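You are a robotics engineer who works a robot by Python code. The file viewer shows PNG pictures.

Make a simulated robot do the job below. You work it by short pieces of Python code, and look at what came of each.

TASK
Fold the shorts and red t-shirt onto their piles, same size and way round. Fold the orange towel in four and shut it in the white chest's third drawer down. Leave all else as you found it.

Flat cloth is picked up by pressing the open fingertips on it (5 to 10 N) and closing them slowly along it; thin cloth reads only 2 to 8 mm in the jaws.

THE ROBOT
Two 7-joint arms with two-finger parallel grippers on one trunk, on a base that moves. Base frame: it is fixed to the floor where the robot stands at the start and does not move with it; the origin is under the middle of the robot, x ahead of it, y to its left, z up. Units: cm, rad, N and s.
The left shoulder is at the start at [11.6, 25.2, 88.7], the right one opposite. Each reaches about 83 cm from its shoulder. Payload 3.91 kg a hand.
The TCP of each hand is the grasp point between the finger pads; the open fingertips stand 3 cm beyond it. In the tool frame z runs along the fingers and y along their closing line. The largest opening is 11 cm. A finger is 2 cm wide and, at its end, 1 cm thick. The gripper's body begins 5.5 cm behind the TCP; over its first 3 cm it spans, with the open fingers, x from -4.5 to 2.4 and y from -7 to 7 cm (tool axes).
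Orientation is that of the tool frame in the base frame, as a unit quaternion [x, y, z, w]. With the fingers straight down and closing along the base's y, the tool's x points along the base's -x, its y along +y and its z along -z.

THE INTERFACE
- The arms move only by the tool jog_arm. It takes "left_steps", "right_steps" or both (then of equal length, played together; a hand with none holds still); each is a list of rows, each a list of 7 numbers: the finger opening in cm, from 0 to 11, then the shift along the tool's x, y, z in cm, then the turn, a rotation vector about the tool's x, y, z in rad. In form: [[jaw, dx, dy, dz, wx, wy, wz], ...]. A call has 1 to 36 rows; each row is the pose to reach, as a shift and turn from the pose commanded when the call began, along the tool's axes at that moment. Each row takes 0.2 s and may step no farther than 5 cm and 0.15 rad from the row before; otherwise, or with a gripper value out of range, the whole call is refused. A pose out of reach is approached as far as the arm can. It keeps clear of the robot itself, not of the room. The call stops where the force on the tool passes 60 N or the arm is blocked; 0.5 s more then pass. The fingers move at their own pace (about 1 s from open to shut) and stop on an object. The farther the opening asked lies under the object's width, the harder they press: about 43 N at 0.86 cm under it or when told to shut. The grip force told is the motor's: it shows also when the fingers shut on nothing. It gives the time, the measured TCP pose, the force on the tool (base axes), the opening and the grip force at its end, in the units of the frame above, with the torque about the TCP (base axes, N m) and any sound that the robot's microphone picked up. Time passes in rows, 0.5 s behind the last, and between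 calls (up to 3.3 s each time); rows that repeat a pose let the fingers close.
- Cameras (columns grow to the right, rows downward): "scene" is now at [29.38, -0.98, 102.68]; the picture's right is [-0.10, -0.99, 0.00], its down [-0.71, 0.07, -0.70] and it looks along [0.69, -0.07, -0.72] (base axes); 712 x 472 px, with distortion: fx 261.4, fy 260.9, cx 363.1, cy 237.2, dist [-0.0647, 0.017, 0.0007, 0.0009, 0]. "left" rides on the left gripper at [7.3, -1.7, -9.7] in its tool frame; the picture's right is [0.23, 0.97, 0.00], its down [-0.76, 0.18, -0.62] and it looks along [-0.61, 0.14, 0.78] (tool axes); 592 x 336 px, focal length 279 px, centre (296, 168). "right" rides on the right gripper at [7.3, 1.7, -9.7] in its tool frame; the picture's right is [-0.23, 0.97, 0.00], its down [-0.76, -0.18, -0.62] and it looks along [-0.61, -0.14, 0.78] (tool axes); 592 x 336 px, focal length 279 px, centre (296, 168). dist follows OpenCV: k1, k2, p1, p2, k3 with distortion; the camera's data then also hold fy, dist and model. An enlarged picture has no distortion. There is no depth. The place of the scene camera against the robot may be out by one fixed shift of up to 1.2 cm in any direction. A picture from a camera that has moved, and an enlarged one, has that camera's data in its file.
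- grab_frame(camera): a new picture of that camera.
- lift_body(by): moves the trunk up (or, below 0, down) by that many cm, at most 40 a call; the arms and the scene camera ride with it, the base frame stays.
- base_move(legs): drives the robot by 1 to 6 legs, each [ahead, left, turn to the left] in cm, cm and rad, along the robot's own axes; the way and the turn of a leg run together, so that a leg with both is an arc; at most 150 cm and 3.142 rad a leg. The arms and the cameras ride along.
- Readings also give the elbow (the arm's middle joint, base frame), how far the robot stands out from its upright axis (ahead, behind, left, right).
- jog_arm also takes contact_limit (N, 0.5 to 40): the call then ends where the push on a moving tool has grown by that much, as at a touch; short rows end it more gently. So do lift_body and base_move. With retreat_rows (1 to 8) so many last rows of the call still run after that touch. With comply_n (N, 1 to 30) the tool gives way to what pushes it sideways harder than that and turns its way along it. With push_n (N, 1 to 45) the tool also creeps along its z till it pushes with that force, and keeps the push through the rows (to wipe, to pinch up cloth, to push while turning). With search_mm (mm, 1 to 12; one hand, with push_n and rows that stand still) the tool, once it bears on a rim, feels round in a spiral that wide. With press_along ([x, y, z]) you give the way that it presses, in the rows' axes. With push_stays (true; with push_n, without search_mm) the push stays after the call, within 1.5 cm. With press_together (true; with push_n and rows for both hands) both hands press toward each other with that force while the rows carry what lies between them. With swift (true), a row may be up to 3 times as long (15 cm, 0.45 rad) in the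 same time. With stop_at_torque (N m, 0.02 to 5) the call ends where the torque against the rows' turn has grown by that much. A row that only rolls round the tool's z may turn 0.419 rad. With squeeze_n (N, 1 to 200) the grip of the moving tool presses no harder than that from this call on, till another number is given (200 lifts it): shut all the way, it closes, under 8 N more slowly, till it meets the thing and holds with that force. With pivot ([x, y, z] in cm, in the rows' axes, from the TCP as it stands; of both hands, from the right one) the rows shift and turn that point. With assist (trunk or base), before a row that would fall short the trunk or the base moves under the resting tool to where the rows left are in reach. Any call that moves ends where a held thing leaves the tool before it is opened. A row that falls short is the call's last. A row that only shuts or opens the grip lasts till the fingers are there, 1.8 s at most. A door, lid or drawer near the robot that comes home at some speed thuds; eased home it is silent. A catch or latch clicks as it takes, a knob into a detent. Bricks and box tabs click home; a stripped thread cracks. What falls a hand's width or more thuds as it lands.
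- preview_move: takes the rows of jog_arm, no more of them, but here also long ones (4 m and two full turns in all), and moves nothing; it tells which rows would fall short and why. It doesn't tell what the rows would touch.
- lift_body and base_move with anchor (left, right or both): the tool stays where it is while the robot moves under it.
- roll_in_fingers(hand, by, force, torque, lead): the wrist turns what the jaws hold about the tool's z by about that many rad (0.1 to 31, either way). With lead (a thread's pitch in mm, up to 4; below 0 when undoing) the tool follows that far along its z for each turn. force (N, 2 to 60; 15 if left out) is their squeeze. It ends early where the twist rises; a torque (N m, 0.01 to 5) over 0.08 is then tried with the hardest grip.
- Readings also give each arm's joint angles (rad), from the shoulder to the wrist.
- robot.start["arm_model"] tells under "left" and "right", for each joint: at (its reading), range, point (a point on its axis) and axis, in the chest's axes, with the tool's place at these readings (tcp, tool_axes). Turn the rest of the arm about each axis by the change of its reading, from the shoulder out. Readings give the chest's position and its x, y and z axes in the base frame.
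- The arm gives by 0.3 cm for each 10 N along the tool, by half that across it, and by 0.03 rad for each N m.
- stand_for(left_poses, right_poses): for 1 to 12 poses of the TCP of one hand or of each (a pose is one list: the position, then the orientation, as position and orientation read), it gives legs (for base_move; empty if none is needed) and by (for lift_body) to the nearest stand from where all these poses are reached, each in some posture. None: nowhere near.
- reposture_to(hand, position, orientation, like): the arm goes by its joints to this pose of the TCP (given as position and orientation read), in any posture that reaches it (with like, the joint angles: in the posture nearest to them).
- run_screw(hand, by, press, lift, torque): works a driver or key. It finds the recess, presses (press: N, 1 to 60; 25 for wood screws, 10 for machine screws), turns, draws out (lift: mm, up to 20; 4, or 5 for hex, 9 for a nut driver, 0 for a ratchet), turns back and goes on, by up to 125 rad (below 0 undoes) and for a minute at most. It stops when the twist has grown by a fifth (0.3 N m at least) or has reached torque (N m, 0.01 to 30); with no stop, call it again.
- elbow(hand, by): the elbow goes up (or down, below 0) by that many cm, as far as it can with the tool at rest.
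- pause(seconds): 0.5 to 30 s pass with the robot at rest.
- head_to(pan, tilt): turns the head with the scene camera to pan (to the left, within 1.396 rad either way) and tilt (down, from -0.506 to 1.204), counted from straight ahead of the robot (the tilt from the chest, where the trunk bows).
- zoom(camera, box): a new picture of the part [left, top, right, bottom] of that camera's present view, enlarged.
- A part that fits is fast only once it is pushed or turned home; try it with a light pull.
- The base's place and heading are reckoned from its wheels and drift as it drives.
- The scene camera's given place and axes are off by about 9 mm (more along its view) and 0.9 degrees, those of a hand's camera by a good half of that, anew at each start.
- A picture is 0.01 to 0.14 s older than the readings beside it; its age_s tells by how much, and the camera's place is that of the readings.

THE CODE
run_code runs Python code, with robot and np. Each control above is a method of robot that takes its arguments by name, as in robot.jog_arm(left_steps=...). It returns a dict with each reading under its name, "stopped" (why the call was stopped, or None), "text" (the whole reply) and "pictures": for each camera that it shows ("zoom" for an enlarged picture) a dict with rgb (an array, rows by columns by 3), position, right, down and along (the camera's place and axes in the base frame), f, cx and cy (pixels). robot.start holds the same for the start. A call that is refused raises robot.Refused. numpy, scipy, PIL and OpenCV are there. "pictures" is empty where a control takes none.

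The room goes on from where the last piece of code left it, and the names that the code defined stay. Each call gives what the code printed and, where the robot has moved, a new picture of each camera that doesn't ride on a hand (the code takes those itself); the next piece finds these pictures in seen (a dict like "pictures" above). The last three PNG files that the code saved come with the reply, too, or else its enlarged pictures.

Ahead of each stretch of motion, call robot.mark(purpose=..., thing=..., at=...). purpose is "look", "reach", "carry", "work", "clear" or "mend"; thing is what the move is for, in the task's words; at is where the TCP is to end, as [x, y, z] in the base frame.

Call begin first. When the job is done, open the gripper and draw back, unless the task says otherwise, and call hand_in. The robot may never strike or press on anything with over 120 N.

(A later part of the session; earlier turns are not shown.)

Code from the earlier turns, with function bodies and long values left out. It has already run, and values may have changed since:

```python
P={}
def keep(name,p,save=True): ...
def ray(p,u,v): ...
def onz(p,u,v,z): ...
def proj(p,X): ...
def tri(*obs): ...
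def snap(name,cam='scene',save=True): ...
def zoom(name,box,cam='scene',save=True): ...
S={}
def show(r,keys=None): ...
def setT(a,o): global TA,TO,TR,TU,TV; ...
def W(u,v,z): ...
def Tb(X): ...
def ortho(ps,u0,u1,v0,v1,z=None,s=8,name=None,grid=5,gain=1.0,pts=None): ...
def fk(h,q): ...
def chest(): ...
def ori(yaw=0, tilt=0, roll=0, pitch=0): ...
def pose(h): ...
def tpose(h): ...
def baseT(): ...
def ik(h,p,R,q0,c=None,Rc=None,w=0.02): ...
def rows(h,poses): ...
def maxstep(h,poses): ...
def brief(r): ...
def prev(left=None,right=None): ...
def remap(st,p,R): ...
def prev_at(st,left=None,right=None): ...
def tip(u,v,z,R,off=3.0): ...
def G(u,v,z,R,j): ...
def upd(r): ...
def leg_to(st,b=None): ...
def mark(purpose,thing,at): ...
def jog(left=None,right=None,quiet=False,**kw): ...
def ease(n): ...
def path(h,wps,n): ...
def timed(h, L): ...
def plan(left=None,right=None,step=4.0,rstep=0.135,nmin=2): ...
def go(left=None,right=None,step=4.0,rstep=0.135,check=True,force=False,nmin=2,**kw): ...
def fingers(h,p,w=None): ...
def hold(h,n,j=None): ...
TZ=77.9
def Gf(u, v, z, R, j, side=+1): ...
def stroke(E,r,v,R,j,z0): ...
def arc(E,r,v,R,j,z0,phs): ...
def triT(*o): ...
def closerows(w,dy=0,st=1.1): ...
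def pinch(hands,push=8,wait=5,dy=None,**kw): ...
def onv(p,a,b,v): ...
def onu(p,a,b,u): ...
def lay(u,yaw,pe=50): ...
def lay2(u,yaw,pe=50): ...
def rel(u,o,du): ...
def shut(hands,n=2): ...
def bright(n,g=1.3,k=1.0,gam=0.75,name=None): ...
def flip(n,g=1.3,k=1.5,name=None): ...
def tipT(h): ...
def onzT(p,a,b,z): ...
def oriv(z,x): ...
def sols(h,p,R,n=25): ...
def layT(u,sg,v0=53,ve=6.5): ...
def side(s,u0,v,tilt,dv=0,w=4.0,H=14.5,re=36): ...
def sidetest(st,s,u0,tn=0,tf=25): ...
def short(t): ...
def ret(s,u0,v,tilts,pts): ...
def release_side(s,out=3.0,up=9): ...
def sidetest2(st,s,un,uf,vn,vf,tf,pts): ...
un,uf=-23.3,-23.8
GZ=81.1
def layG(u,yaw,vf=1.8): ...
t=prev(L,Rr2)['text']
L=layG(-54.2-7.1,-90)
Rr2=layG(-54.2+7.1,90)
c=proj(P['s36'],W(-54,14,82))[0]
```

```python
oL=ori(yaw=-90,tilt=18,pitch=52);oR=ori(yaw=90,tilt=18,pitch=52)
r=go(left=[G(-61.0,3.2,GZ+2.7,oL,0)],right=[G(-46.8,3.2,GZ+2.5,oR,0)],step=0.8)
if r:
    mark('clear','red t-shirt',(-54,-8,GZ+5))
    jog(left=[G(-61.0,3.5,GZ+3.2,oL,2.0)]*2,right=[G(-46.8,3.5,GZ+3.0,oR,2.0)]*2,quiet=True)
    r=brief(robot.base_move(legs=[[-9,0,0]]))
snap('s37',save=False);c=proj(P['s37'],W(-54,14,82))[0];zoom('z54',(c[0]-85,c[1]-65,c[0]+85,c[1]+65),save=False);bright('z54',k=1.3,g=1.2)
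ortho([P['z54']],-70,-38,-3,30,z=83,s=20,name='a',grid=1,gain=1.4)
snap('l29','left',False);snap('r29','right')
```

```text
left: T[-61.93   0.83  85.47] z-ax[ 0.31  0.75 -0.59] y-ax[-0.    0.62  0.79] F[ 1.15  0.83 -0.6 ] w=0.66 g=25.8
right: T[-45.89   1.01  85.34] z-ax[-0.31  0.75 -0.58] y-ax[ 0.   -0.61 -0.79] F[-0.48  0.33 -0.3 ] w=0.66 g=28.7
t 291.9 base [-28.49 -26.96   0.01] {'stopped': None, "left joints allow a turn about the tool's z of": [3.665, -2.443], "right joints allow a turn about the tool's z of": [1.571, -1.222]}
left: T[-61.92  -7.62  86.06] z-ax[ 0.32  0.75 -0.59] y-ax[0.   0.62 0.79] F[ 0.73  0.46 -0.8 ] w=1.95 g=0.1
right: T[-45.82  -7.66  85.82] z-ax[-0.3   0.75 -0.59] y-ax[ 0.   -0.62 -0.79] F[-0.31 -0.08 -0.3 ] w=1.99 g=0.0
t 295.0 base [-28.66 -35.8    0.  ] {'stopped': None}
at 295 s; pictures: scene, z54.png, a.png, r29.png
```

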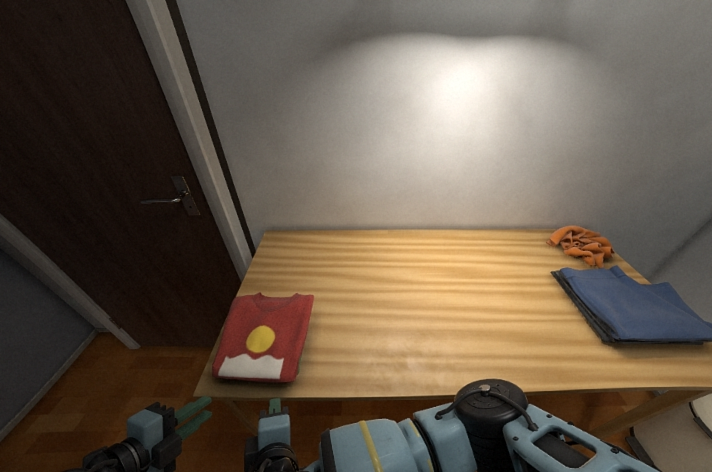

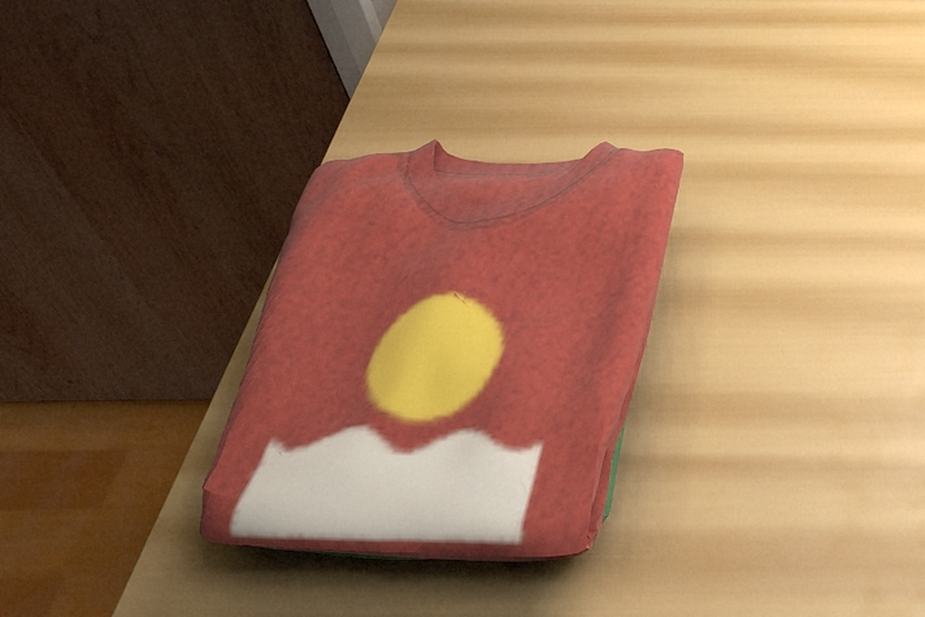

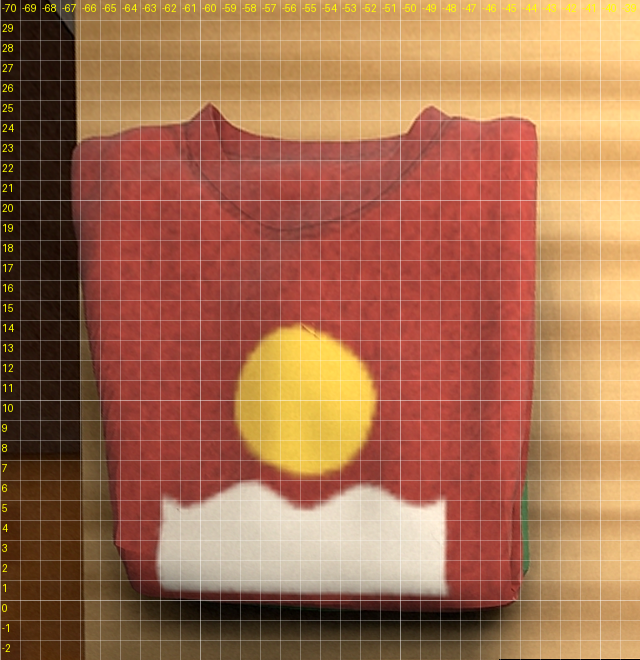

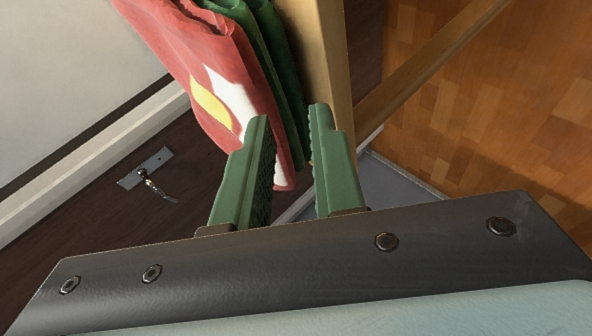

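```python
z54=P['z54'];k=1/1.3
zoom('z55',(90,0,320,200),'right',save=False);bright('z55',k=1.8,g=1.2)
zoom('z56',(250,0,520,200),'left',save=False);bright('z56',k=1.8,g=1.8)
for z in [82.5,83.5,84.5]:
    a=Tb(onz(z54,316*k,168*k,z));b=Tb(onz(z54,683*k,152*k,z));c=Tb(onz(z54,203*k,490*k,z));d=Tb(onz(z54,600*k,480*k,z));print(z,a,b,b[0]-a[0],d[0]-c[0])
print('R shoulder',triT((z54,683*k,152*k),(P['z53'],691*k,146*k)))
print('collar R',triT((z54,606*k,142*k),(P['z53'],617*k,129*k)))
```

```text
82.5 [-66.65  22.89  82.5 ] [-43.41  24.26  82.5 ] 23.23202786325826 19.987501596534543
83.5 [-66.03  22.13  83.5 ] [-43.17  23.47  83.5 ] 22.851611490845315 19.66021321276945
84.5 [-65.41  21.36  84.5 ] [-42.94  22.68  84.5 ] 22.471195118432384 19.33292482900434
R shoulder (array([-44.83,  29.04,  76.43]), [0.03, 0.03])
collar R (array([-51.85,  33.36,  72.12]), [0.06, 0.06])
at 295 s; pictures: z55.png, z56.png
```

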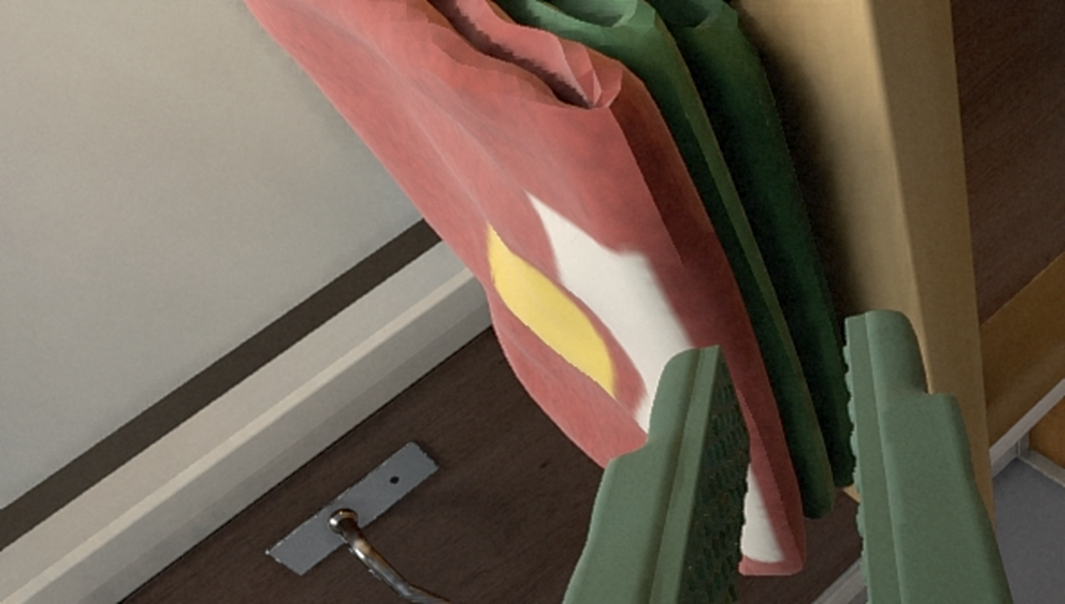

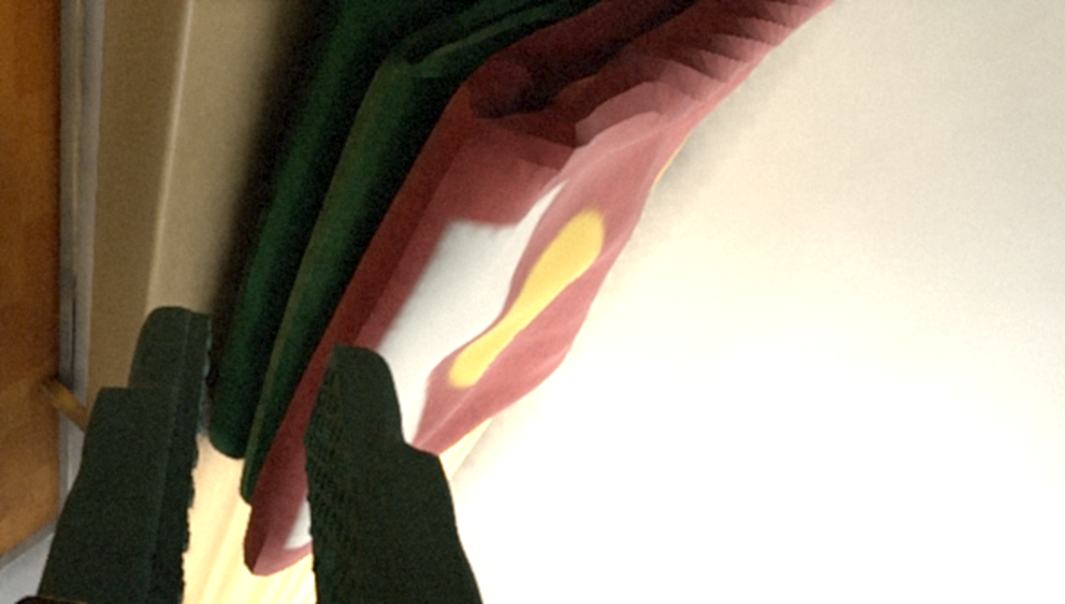

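```python
mark('clear','red t-shirt',(-26,10,TZ+13))
r=go(left=[G(-63,-4,GZ+9,ori(yaw=-70,tilt=18,pitch=40),3),G(-60,3,GZ+13,ori(yaw=-10,tilt=20),4)],right=[G(-40,-4,GZ+6,ori(yaw=88,tilt=22,pitch=40),3),G(-27,12,TZ+11,ori(yaw=85,tilt=38),6)],step=3.5)
snap('r30','right',False);zoom('z57',(150,0,450,190),'right',save=False);flip('z57',k=2,g=1.1)
snap('l30','left',False);zoom('z58',(100,0,500,220),'left',save=False);flip('z58',k=1.7,g=1.1)
```

```text
left: T[-60.11   1.93  96.93] z-ax[ 0.06  0.34 -0.94] y-ax[-0.98  0.17  0.  ] F[ 0.34  0.68 -0.3 ] w=4.06 g=0.0
right: T[-25.18  11.81  91.26] z-ax[-0.62  0.05 -0.79] y-ax[-0.09 -1.    0.  ] F[-0.69  0.14 -0.4 ] w=5.89 g=0.0
t 298.7 base [-28.67 -35.83   0.  ] {'stopped': None, "left joints allow a turn about the tool's z of": [3.84, -2.967], "right joints allow a turn about the tool's z of": [3.665, -2.269]}
at 299 s; pictures: scene, z57.png, z58.png
```

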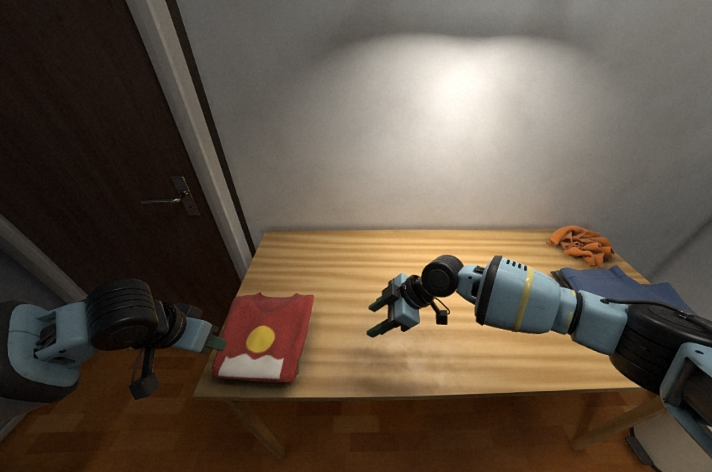

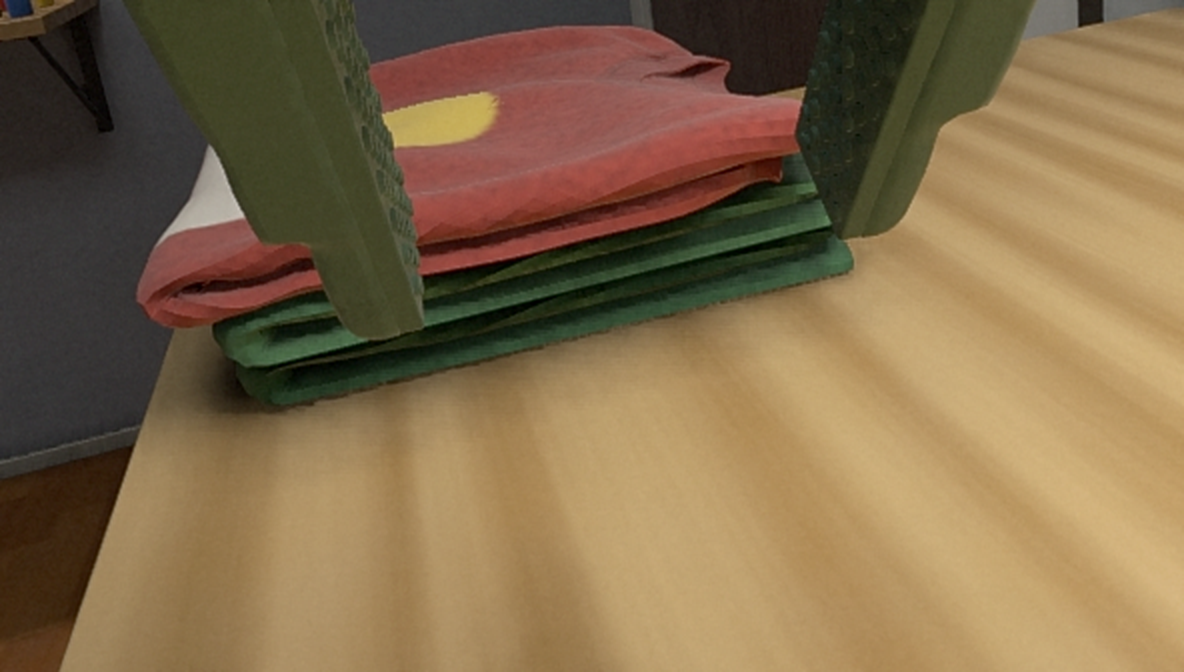

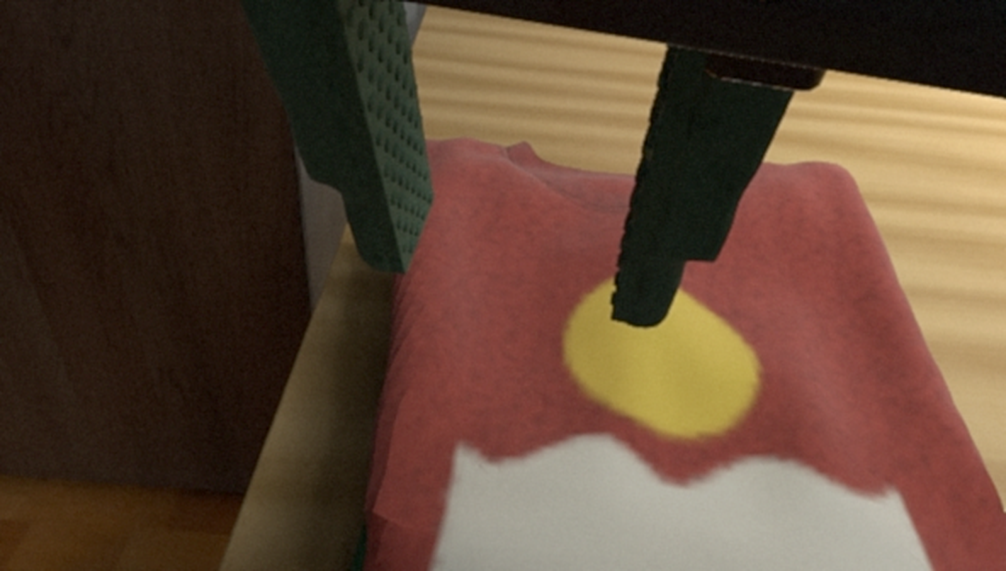

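```python
print('collar L',triT((z54,435*k,140*k),uf('z58',524,142,1.7),uf('z57',728,63)))
print('shoulder R',triT((z54,683*k,152*k),uf('z58',848,168,1.7)))
print('print corners',triT((z54,273*k,438*k),uf('z58',459,443,1.7)),triT((z54,543*k,444*k),uf('z58',896,489,1.7)))
print('L front notch',triT((z54,203*k,490*k),uf('z58',370,512,1.7)))
print('bump top',[onu(*uf('z57',x,y),-63) for x,y in[(450,42),(590,25),(650,30)]])
print('side: red front',onu(*uf('z57',138,295),-44.5),'green front',onu(*uf('z57',213,335),-44.2),'green low',onu(*uf('z57',240,380),-44),onu(*uf('z57',852,262),-43.5),'red hem',onu(*uf('z57',782,170),-44.5),'red top',onu(*uf('z57',600,150),-44.5),'green top',onu(*uf('z57',600,245),-44.5))
```

```text
Traceback (most recent call last):
  File "code104", line 2, in <module>
    print('collar L',triT((z54,435*k,140*k),uf('z58',524,142,1.7),uf('z57',728,63)))
                                            ~~^^^^^^^^^^^^^^^^^^^
TypeError: 'float' object is not callable
at 299 s; pictures: none, as the robot has not moved
```

```python
def UF(n,x,y,k=2):
    h,w=P[n]['rgb'].shape[:2];return (P[n],w-1-x/k,h-1-y/k)
k=1/1.3
print('collar L',triT((z54,435*k,140*k),UF('z58',524,142,1.7),UF('z57',728,63)))
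print('shoulder R',triT((z54,683*k,152*k),UF('z58',848,168,1.7)))
print('print corners',triT((z54,273*k,438*k),UF('z58',459,443,1.7)),triT((z54,543*k,444*k),UF('z58',896,489,1.7)))
print('L front notch',triT((z54,203*k,490*k),UF('z58',370,512,1.7)))
print('bump top',[onu(*UF('z57',x,y),-63) for x,y in[(450,42),(590,25),(650,30)]])
print('side: red front',onu(*UF('z57',138,295),-44.5),'green front',onu(*UF('z57',213,335),-44.2),'green low',onu(*UF('z57',240,380),-44),onu(*UF('z57',852,262),-43.5),'red hem',onu(*UF('z57',782,170),-44.5),'red top',onu(*UF('z57',600,150),-44.5),'green top',onu(*UF('z57',600,245),-44.5))
```

```text
collar L (array([-59.53,  26.15,  82.24]), [0.8, 0.41, 0.49])
shoulder R (array([-42.77,  22.15,  85.16]), [0.01, 0.01])
print corners (array([-60.81,   4.51,  84.96]), [0.14, 0.14]) (array([-47.38,   4.68,  84.2 ]), [0.18, 0.18])
L front notch (array([-62.87,   1.81,  85.47]), [0.21, 0.21])
bump top [array([-63.  ,  13.34,  85.27]), array([-63.  ,  20.64,  84.78]), array([-63.  ,  23.84,  83.9 ])]
side: red front [-44.5    1.1   82.82] green front [-44.2    2.94  81.09] green low [-44.     3.41  79.48] [-43.5   24.43  78.29] red hem [-44.5   22.53  81.95] red top [-44.5   16.06  84.16] green top [-44.5   15.57  80.81]
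at 299 s; pictures: none, as the robot has not moved
```

```python
mark('reach','orange towel',(40,45,TZ+15))
r=brief(robot.base_move(legs=[leg_to((26,-19,0))]))
upd(robot.head_to(pan=-0.25,tilt=0.66))
snap('s38',save=False);c=proj(P['s38'],W(57,51,81))[0];zoom('z59',(c[0]-52,c[1]-36,c[0]+52,c[1]+36),save=False);bright('z59',k=1.6,g=1.0)
bright('z_orange2',k=1.6,g=1.0);bright('z_orange',k=1.6,g=1.0)
```

```text
left: T[-6.08 18.9  96.9 ] z-ax[ 0.06  0.34 -0.94] y-ax[-0.98  0.18  0.  ] F[ 0.54  0.57 -0.2 ] w=4.06 g=0.1
right: T[28.89 28.65 91.28] z-ax[-0.62  0.06 -0.79] y-ax[-0.09 -1.   -0.  ] F[-0.09  0.11 -0.4 ] w=5.89 g=0.0
t 303.8 base [ 25.01 -19.01   0.  ] {'stopped': None}
at 305 s; pictures: scene, z59.png, z_orange2.png, z_orange.png
```

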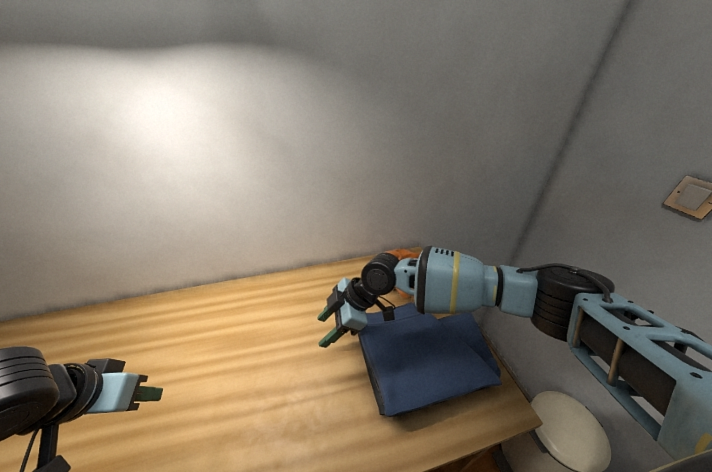

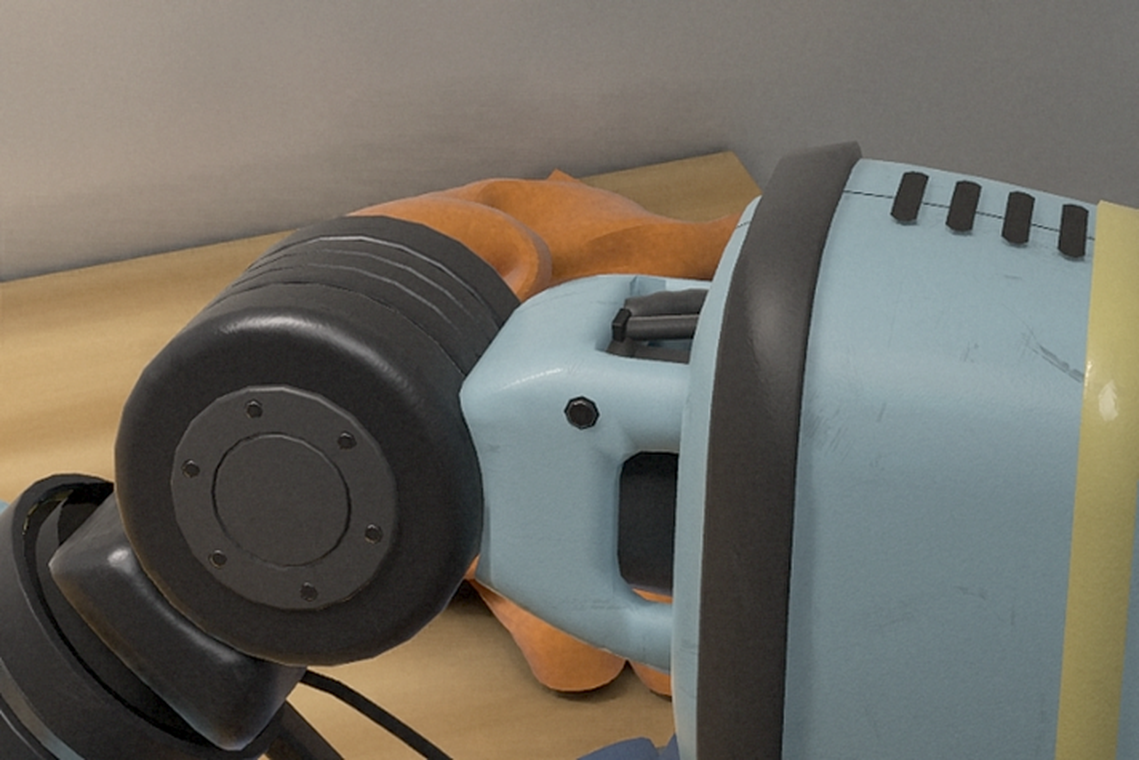

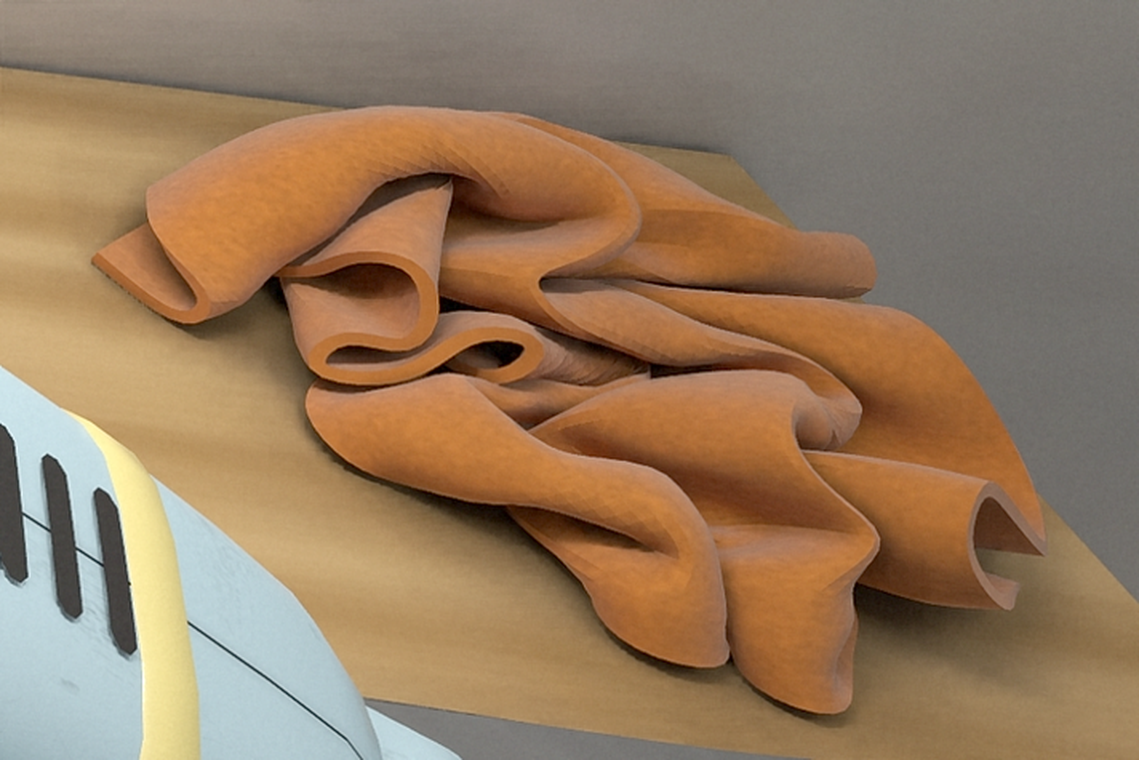

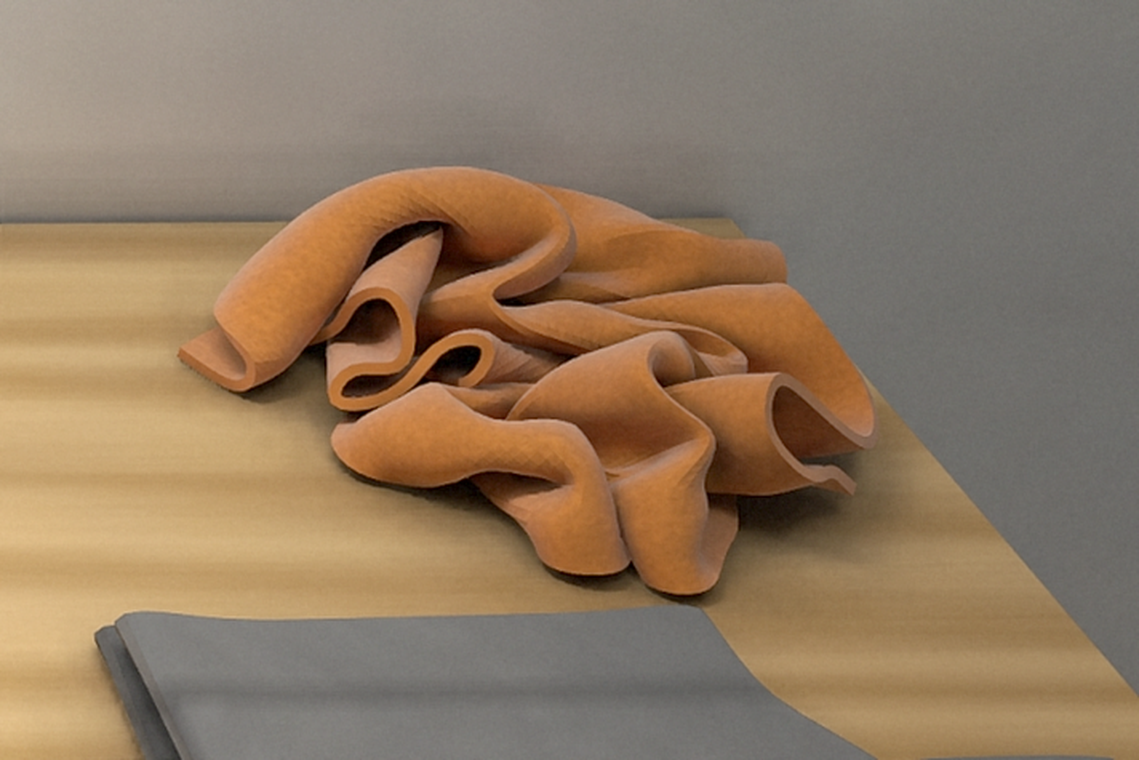

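```python
k=1/1.6
zo1,zo2=P['z_orange'],P['z_orange2']
print('C1',triT((zo1,180*k,354*k),(zo2,94*k,260*k)),'U',triT((zo1,240*k,392*k),(zo2,195*k,322*k)),'U top',triT((zo1,214*k,312*k),(zo2,148*k,195*k)))
print('C2',triT((zo1,853*k,492*k),(zo2,1010*k,607*k)),'C2 loop top',triT((zo1,780*k,376*k),(zo2,990*k,482*k)))
r=brief(robot.lift_body(by=-13,anchor='both'))
r=go(left=[G(2,22,TZ+17,ori(yaw=-50,tilt=30),4)],right=[G(50,42,TZ+17,ori(yaw=-10,tilt=10),5)],step=4)
snap('s39',save=False);snap('r31','right',False);zoom('z60',(110,0,470,210),'right',save=False);flip('z60',k=2,g=1.0)
```

```text
C1 (array([45.24, 54.22, 77.26]), [0.03, 0.03]) U (array([46.49, 51.08, 78.03]), [0.24, 0.24]) U top (array([47.4 , 56.65, 77.9 ]), [0.44, 0.44])
C2 (array([65.64, 44.26, 78.34]), [0.03, 0.03]) C2 loop top (array([61.43, 44.15, 83.7 ]), [0.15, 0.15])
left: T[-6.13 18.81 96.97] z-ax[ 0.06  0.34 -0.94] y-ax[-0.98  0.18  0.  ] F[ 0.63  0.46 -0.3 ] w=4.06 g=0.0
right: T[28.85 28.65 91.38] z-ax[-0.62  0.06 -0.78] y-ax[-0.09 -1.   -0.  ] F[-0.39  0.22 -0.6 ] w=5.89 g=0.1
t 307.6 base [ 25.   -19.02   0.  ] {'stopped': None}
left: T[ 0.87 21.1  97.47] z-ax[ 0.38  0.32 -0.87] y-ax[-0.64  0.76  0.  ] F[ 0.42  0.37 -0.7 ] w=4.06 g=0.1
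right: T[49.9  41.48 97.82] z-ax[ 0.03  0.17 -0.98] y-ax[-0.98  0.18  0.  ] F[-0.4   0.02 -0.3 ] w=5.19 g=0.1
t 311.2 base [ 25.   -19.02   0.  ] {'stopped': None, "left joints allow a turn about the tool's z of": [3.142, -2.793], "right joints allow a turn about the tool's z of": [2.094, -3.84]}
at 311 s; pictures: scene, z60.png
```

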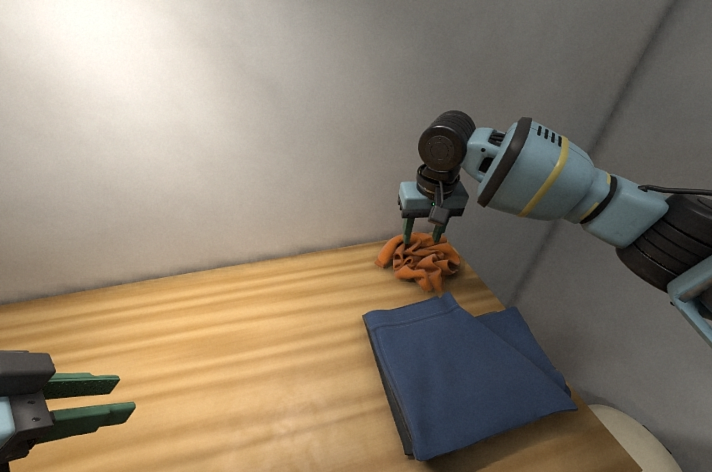

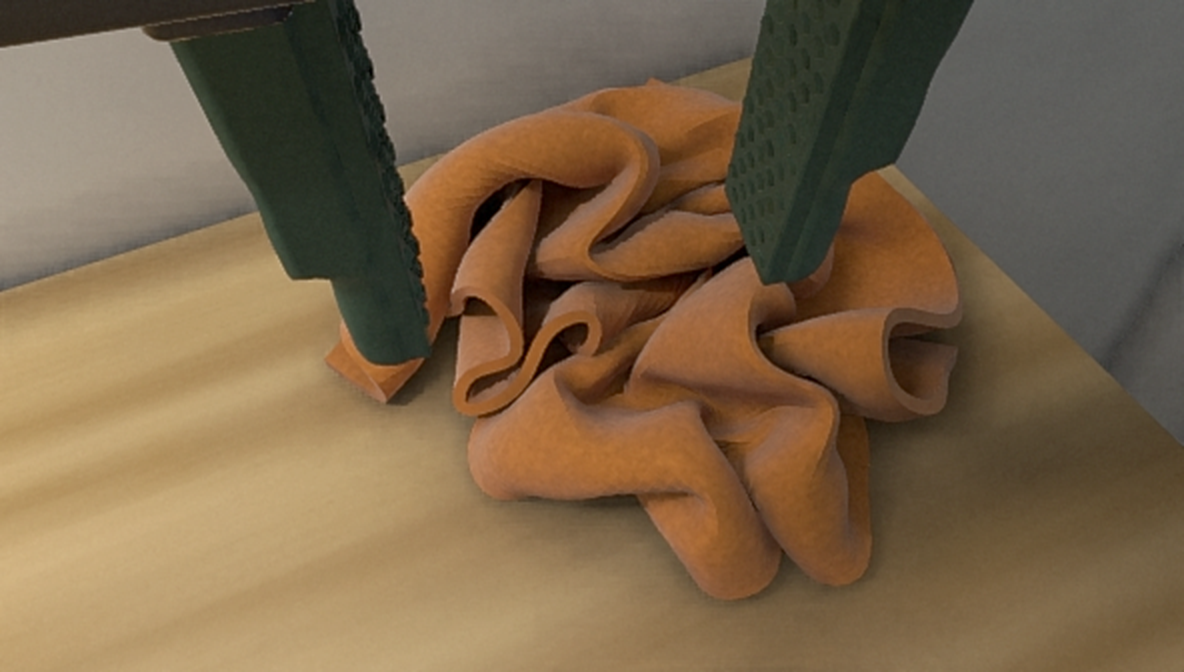

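```python
zoom('z61',(368,228,468,298),save=False);bright('z61',k=1.7,g=1.0)
print('C1',triT(UF('z60',326,362),(zo2,94*k,260*k)),triT(UF('z60',326,362),(zo1,180*k,354*k)),Tb(onz(*UF('z60',326,362),TZ+.3)),'U',Tb(onz(*UF('z60',386,402),TZ+.2)))
print('C2',triT(UF('z60',956,347),(zo1,830*k,470*k)),Tb(onz(*UF('z60',956,347),TZ+.5)),Tb(onz(*UF('z60',935,412),TZ+.5)))
```

```text
C1 (array([44.9 , 54.35, 77.93]), [0.54, 0.54]) (array([45.09, 54.96, 77.25]), [0.56, 0.56]) [44.82 54.81 78.2 ] U [46.45 52.3  78.1 ]
C2 (array([65.82, 45.69, 78.28]), [0.24, 0.24]) [66.02 45.63 78.4 ] [63.59 43.86 78.4 ]
at 311 s; pictures: z61.png
```

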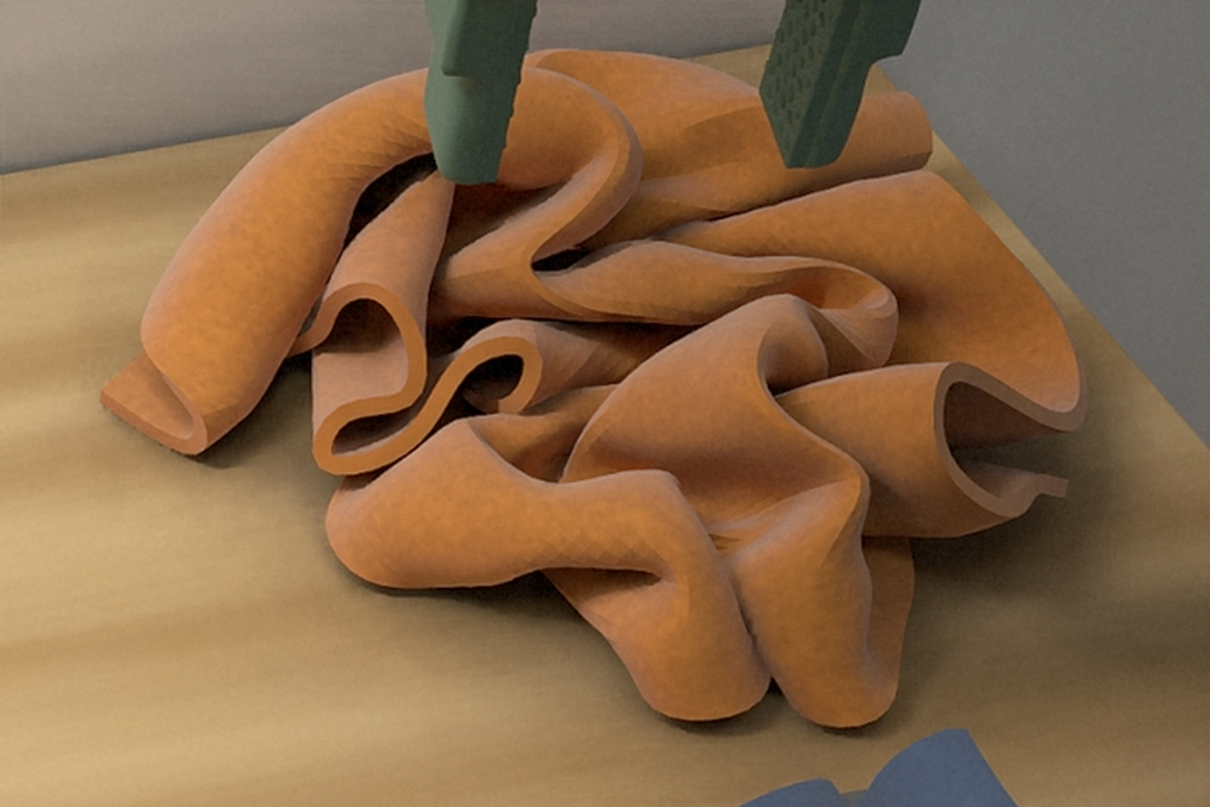

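```python
print('loop',Tb(onz(*UF('z60',455,400),TZ+1)),Tb(onz(*UF('z60',452,300),TZ+3)))
Rs=ori(yaw=-56,tilt=28,pitch=6);g=np.array([46.9,54.6,TZ+1.0])
mark('reach','orange towel',g+[0,0,3])
r=go(right=[G(*(g-6*Rs[:,2]),Rs,5.2)],step=3)
if r:
    snap('r32','right',False);flip('r32',k=2,g=1.0)
    print([ (np.array([591,335])-proj(P['r32'],W(*(g+s*2.6*Rs[:,1])))[0])*2 for s in(-1,1)])
```

```text
loop [48.68 50.83 78.9 ] [49.66 53.42 80.9 ]
left: T[ 0.9  21.07 97.47] z-ax[ 0.38  0.33 -0.87] y-ax[-0.65  0.76  0.  ] F[ 0.43  0.47 -0.7 ] w=4.06 g=0.1
right: T[43.36 51.45 86.5 ] z-ax[ 0.39  0.36 -0.85] y-ax[-0.56  0.82  0.09] F[-0.61 -0.06 -0.1 ] w=5.19 g=0.1
t 313.4 base [ 25.   -19.02   0.  ] {'stopped': None, "right joints allow a turn about the tool's z of": [1.92, -4.887]}
[array([666.81, 489.62]), array([519.92, 522.64])]
at 313 s; pictures: scene, r32.png
```

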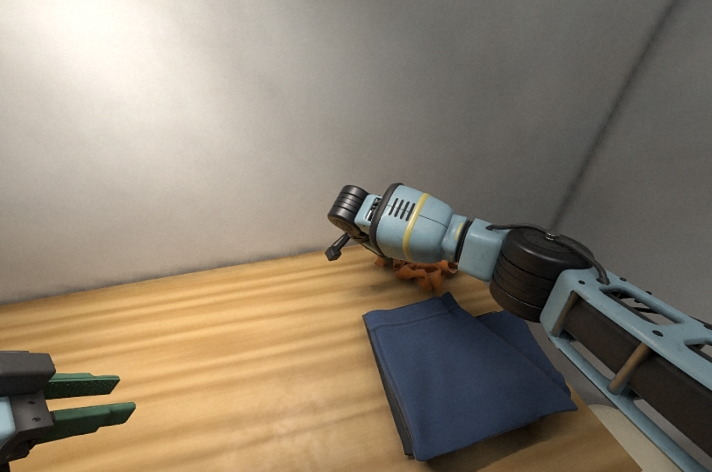

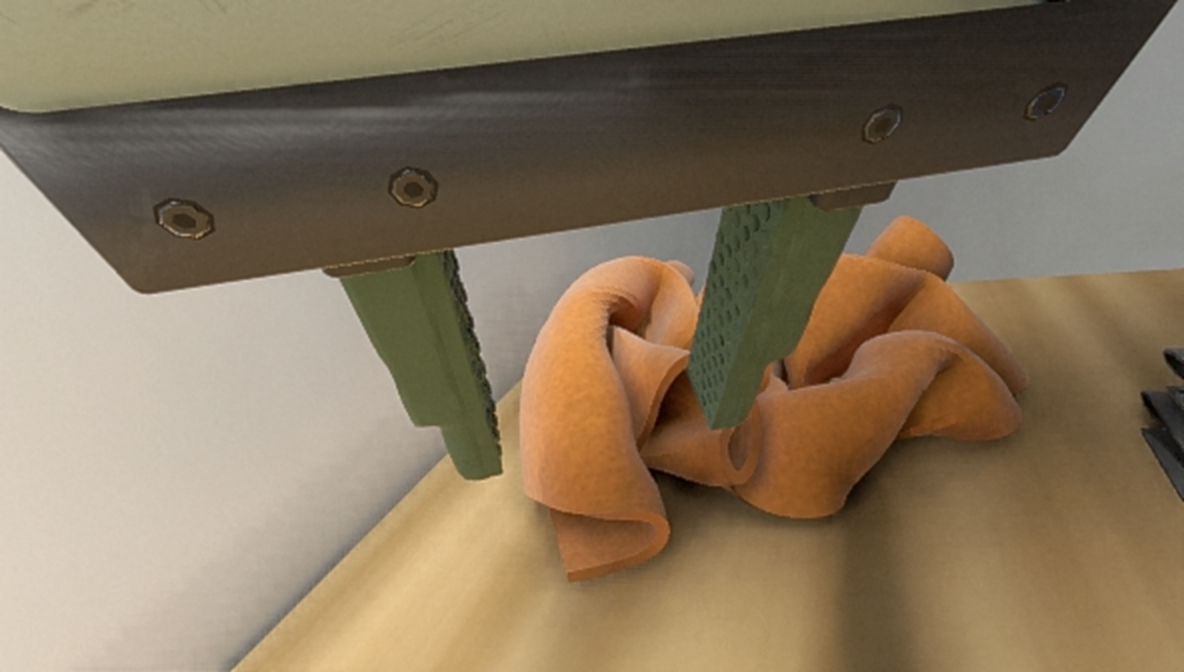

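```python
g=np.array([46.7,54.2,TZ+1.1])
r=go(right=[G(*g,Rs,6.0)],step=2)
shut(['right']);snap('r32','right',False);flip('r32',k=1.5,g=1.0)
if S['right_gripper_width']>0.25:
    mark('work','orange towel',(20,33,155))
    r=go(right=[G(44,52,98,ori(yaw=-45,tilt=35,pitch=5),0),G(34,47,120,ori(yaw=0,tilt=52),0),G(22,36,142,ori(yaw=45,tilt=66),0)],step=3.5)
    if r:
        r=brief(robot.lift_body(by=13))
        upd(robot.head_to(pan=0,tilt=0.5))
        snap('s40',save=False)
```

```text
left: T[ 0.88 21.08 97.46] z-ax[ 0.38  0.33 -0.87] y-ax[-0.65  0.76  0.  ] F[ 0.42  0.37 -0.9 ] w=4.06 g=0.0
right: T[45.61 53.09 81.54] z-ax[ 0.39  0.35 -0.85] y-ax[-0.56  0.82  0.09] F[-0.01 -0.1   0.3 ] w=5.85 g=0.0
t 314.5 base [ 25.   -19.02   0.  ] {'stopped': None, "right joints allow a turn about the tool's z of": [1.396, -4.712]}
left: T[ 0.87 21.08 97.45] z-ax[ 0.38  0.32 -0.87] y-ax[-0.65  0.76  0.  ] F[ 0.32  0.38 -0.8 ] w=4.06 g=0.0
right: T[45.6  53.08 81.54] z-ax[ 0.39  0.35 -0.85] y-ax[-0.56  0.82  0.09] F[-0.1   0.01 -0.4 ] w=0.51 g=10.4
t 319.9 base [ 25.   -19.02   0.  ] {'stopped': None, "right joints allow a turn about the tool's z of": [1.396, -4.712]}
left: T[ 0.86 21.09 97.46] z-ax[ 0.38  0.33 -0.87] y-ax[-0.65  0.76  0.  ] F[ 0.42  0.37 -0.6 ] w=4.06 g=0.0
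right: T[ 23.77  34.06 143.28] z-ax[-0.64  0.65 -0.41] y-ax[-0.71 -0.71 -0.  ] F[-0.59  0.14 -1.  ] w=0.51 g=10.1
t 325.6 base [ 24.99 -19.01   0.  ] {'stopped': None, "right joints allow a turn about the tool's z of": [2.618, -3.316]}
left: T[  0.86  21.22 110.2 ] z-ax[ 0.38  0.32 -0.87] y-ax[-0.64  0.77 -0.  ] F[ 0.87  1.05 -1.  ] w=4.06 g=0.0
right: T[ 23.82  34.57 155.88] z-ax[-0.64  0.65 -0.41] y-ax[-0.71 -0.7   0.  ] F[-0.47  0.43 -0.8 ] w=0.51 g=10.5
t 328.1 base [ 25.   -19.01   0.  ] {'stopped': None}
at 330 s; pictures: scene, r32.png
```

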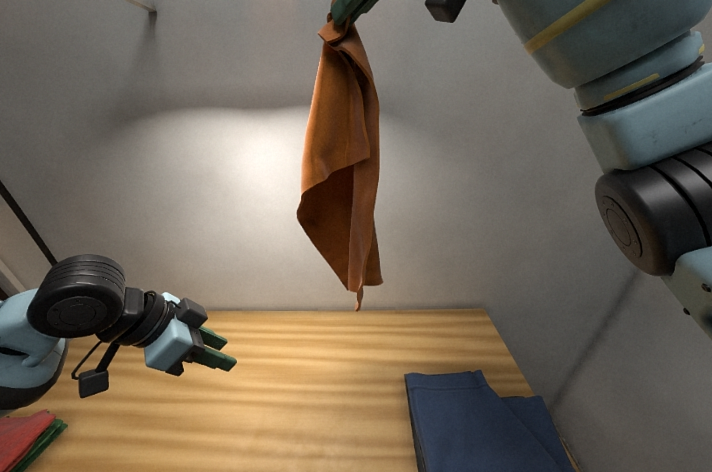

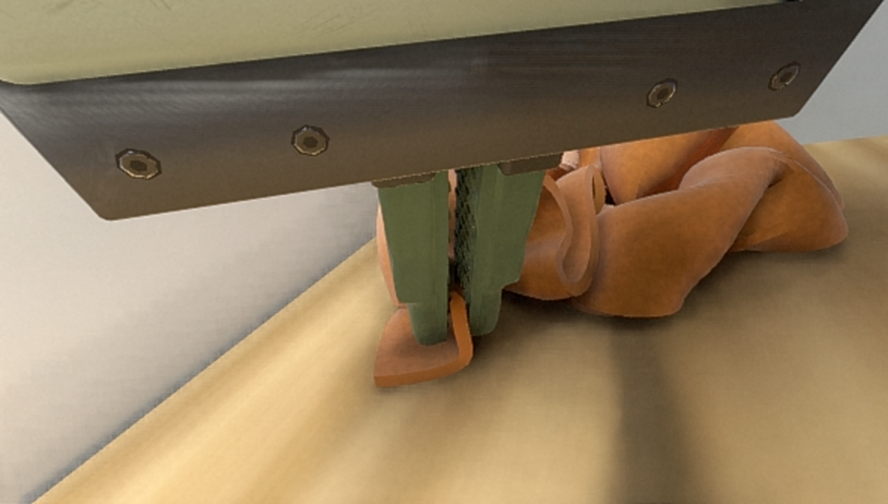

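```python
zoom('z62',(240,0,450,170),save=False);bright('z62',k=1.5,g=1.1)
zoom('z63',(240,140,450,320),save=False);bright('z63',k=1.5,g=1.1)
print([onv(P['s40'],*q,36.5) for q in[(369,155),(297,215),(383,282),(358,310),(348,288)]],tipT('right'))
snap('r33','right',False);flip('r33',k=1.5,g=1.0)
```

```text
[array([ 26.03,  36.5 , 137.23]), array([ 13.22,  36.5 , 126.73]), array([ 29.19,  36.5 , 111.64]), array([ 23.95,  36.5 , 103.8 ]), array([ 21.92,  36.5 , 110.05])] [ 21.89  36.15 154.94]
at 336 s; pictures: z62.png, z63.png, r33.png
```

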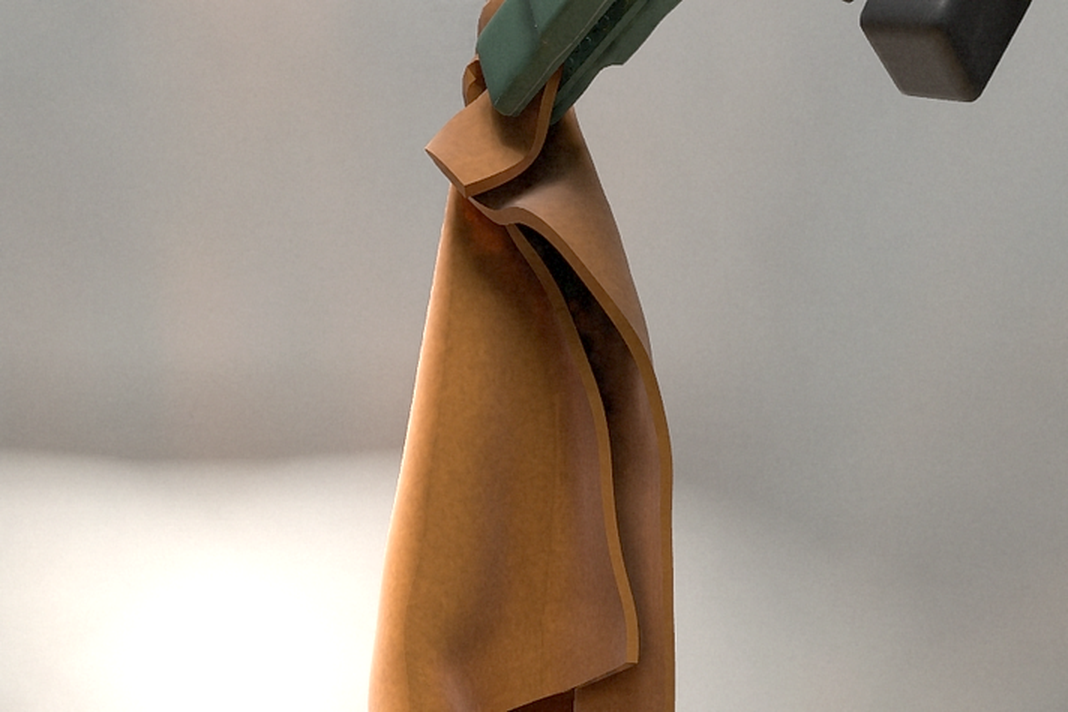

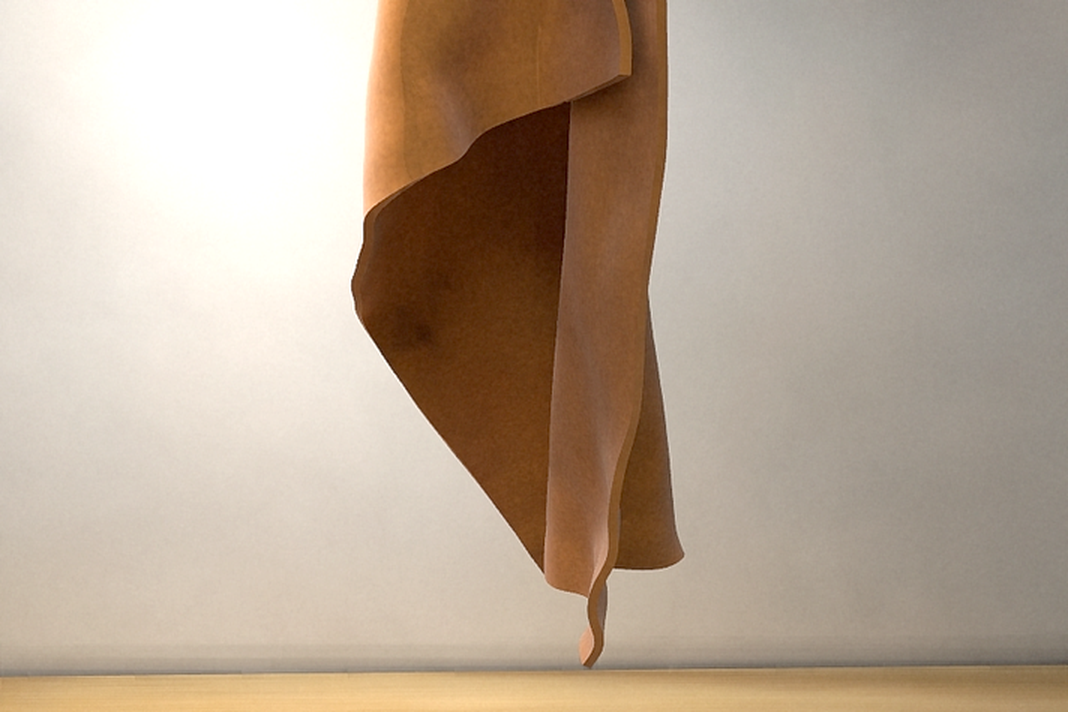

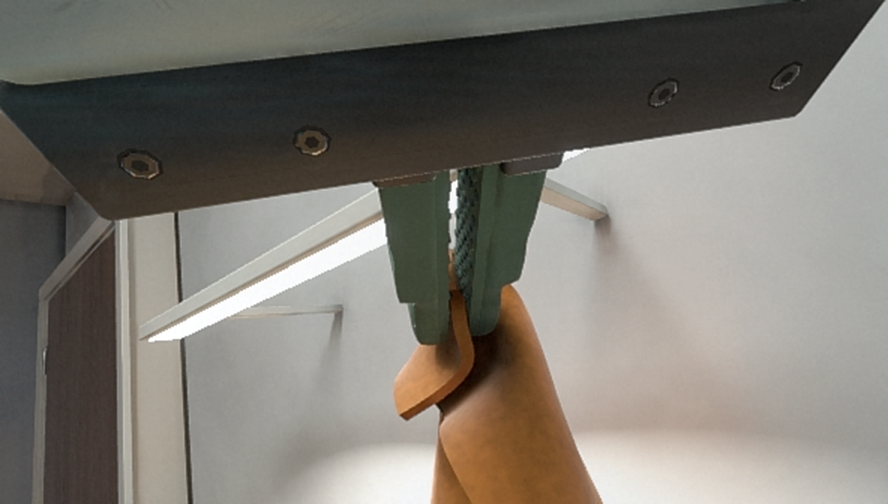

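```python
mark('reach','orange towel',(20,31,110))
r=go(left=[G(6,31,105,ori(yaw=-82,tilt=88),5)],step=3)
snap('l33','left',False);zoom('z64',(130,0,470,210),'left',save=False);flip('z64',k=2,g=1.1)
snap('s41',save=False);zoom('z65',(310,240,430,325),save=False);bright('z65',k=1.3,g=1.1)
```

```text
left: T[  2.99  30.56 105.24] z-ax[ 0.99  0.14 -0.04] y-ax[-0.14  0.99  0.01] F[ 0.49 -0.23 -0.8 ] w=5.03 g=0.0
right: T[ 23.81  34.15 156.22] z-ax[-0.64  0.65 -0.41] y-ax[-0.71 -0.7  -0.  ] F[-0.49  0.23 -0.8 ] w=0.51 g=10.6
t 338.9 base [ 25.   -19.02   0.  ] {'stopped': None, "left joints allow a turn about the tool's z of": [1.745, -4.712]}
at 340 s; pictures: scene, z64.png, z65.png
```

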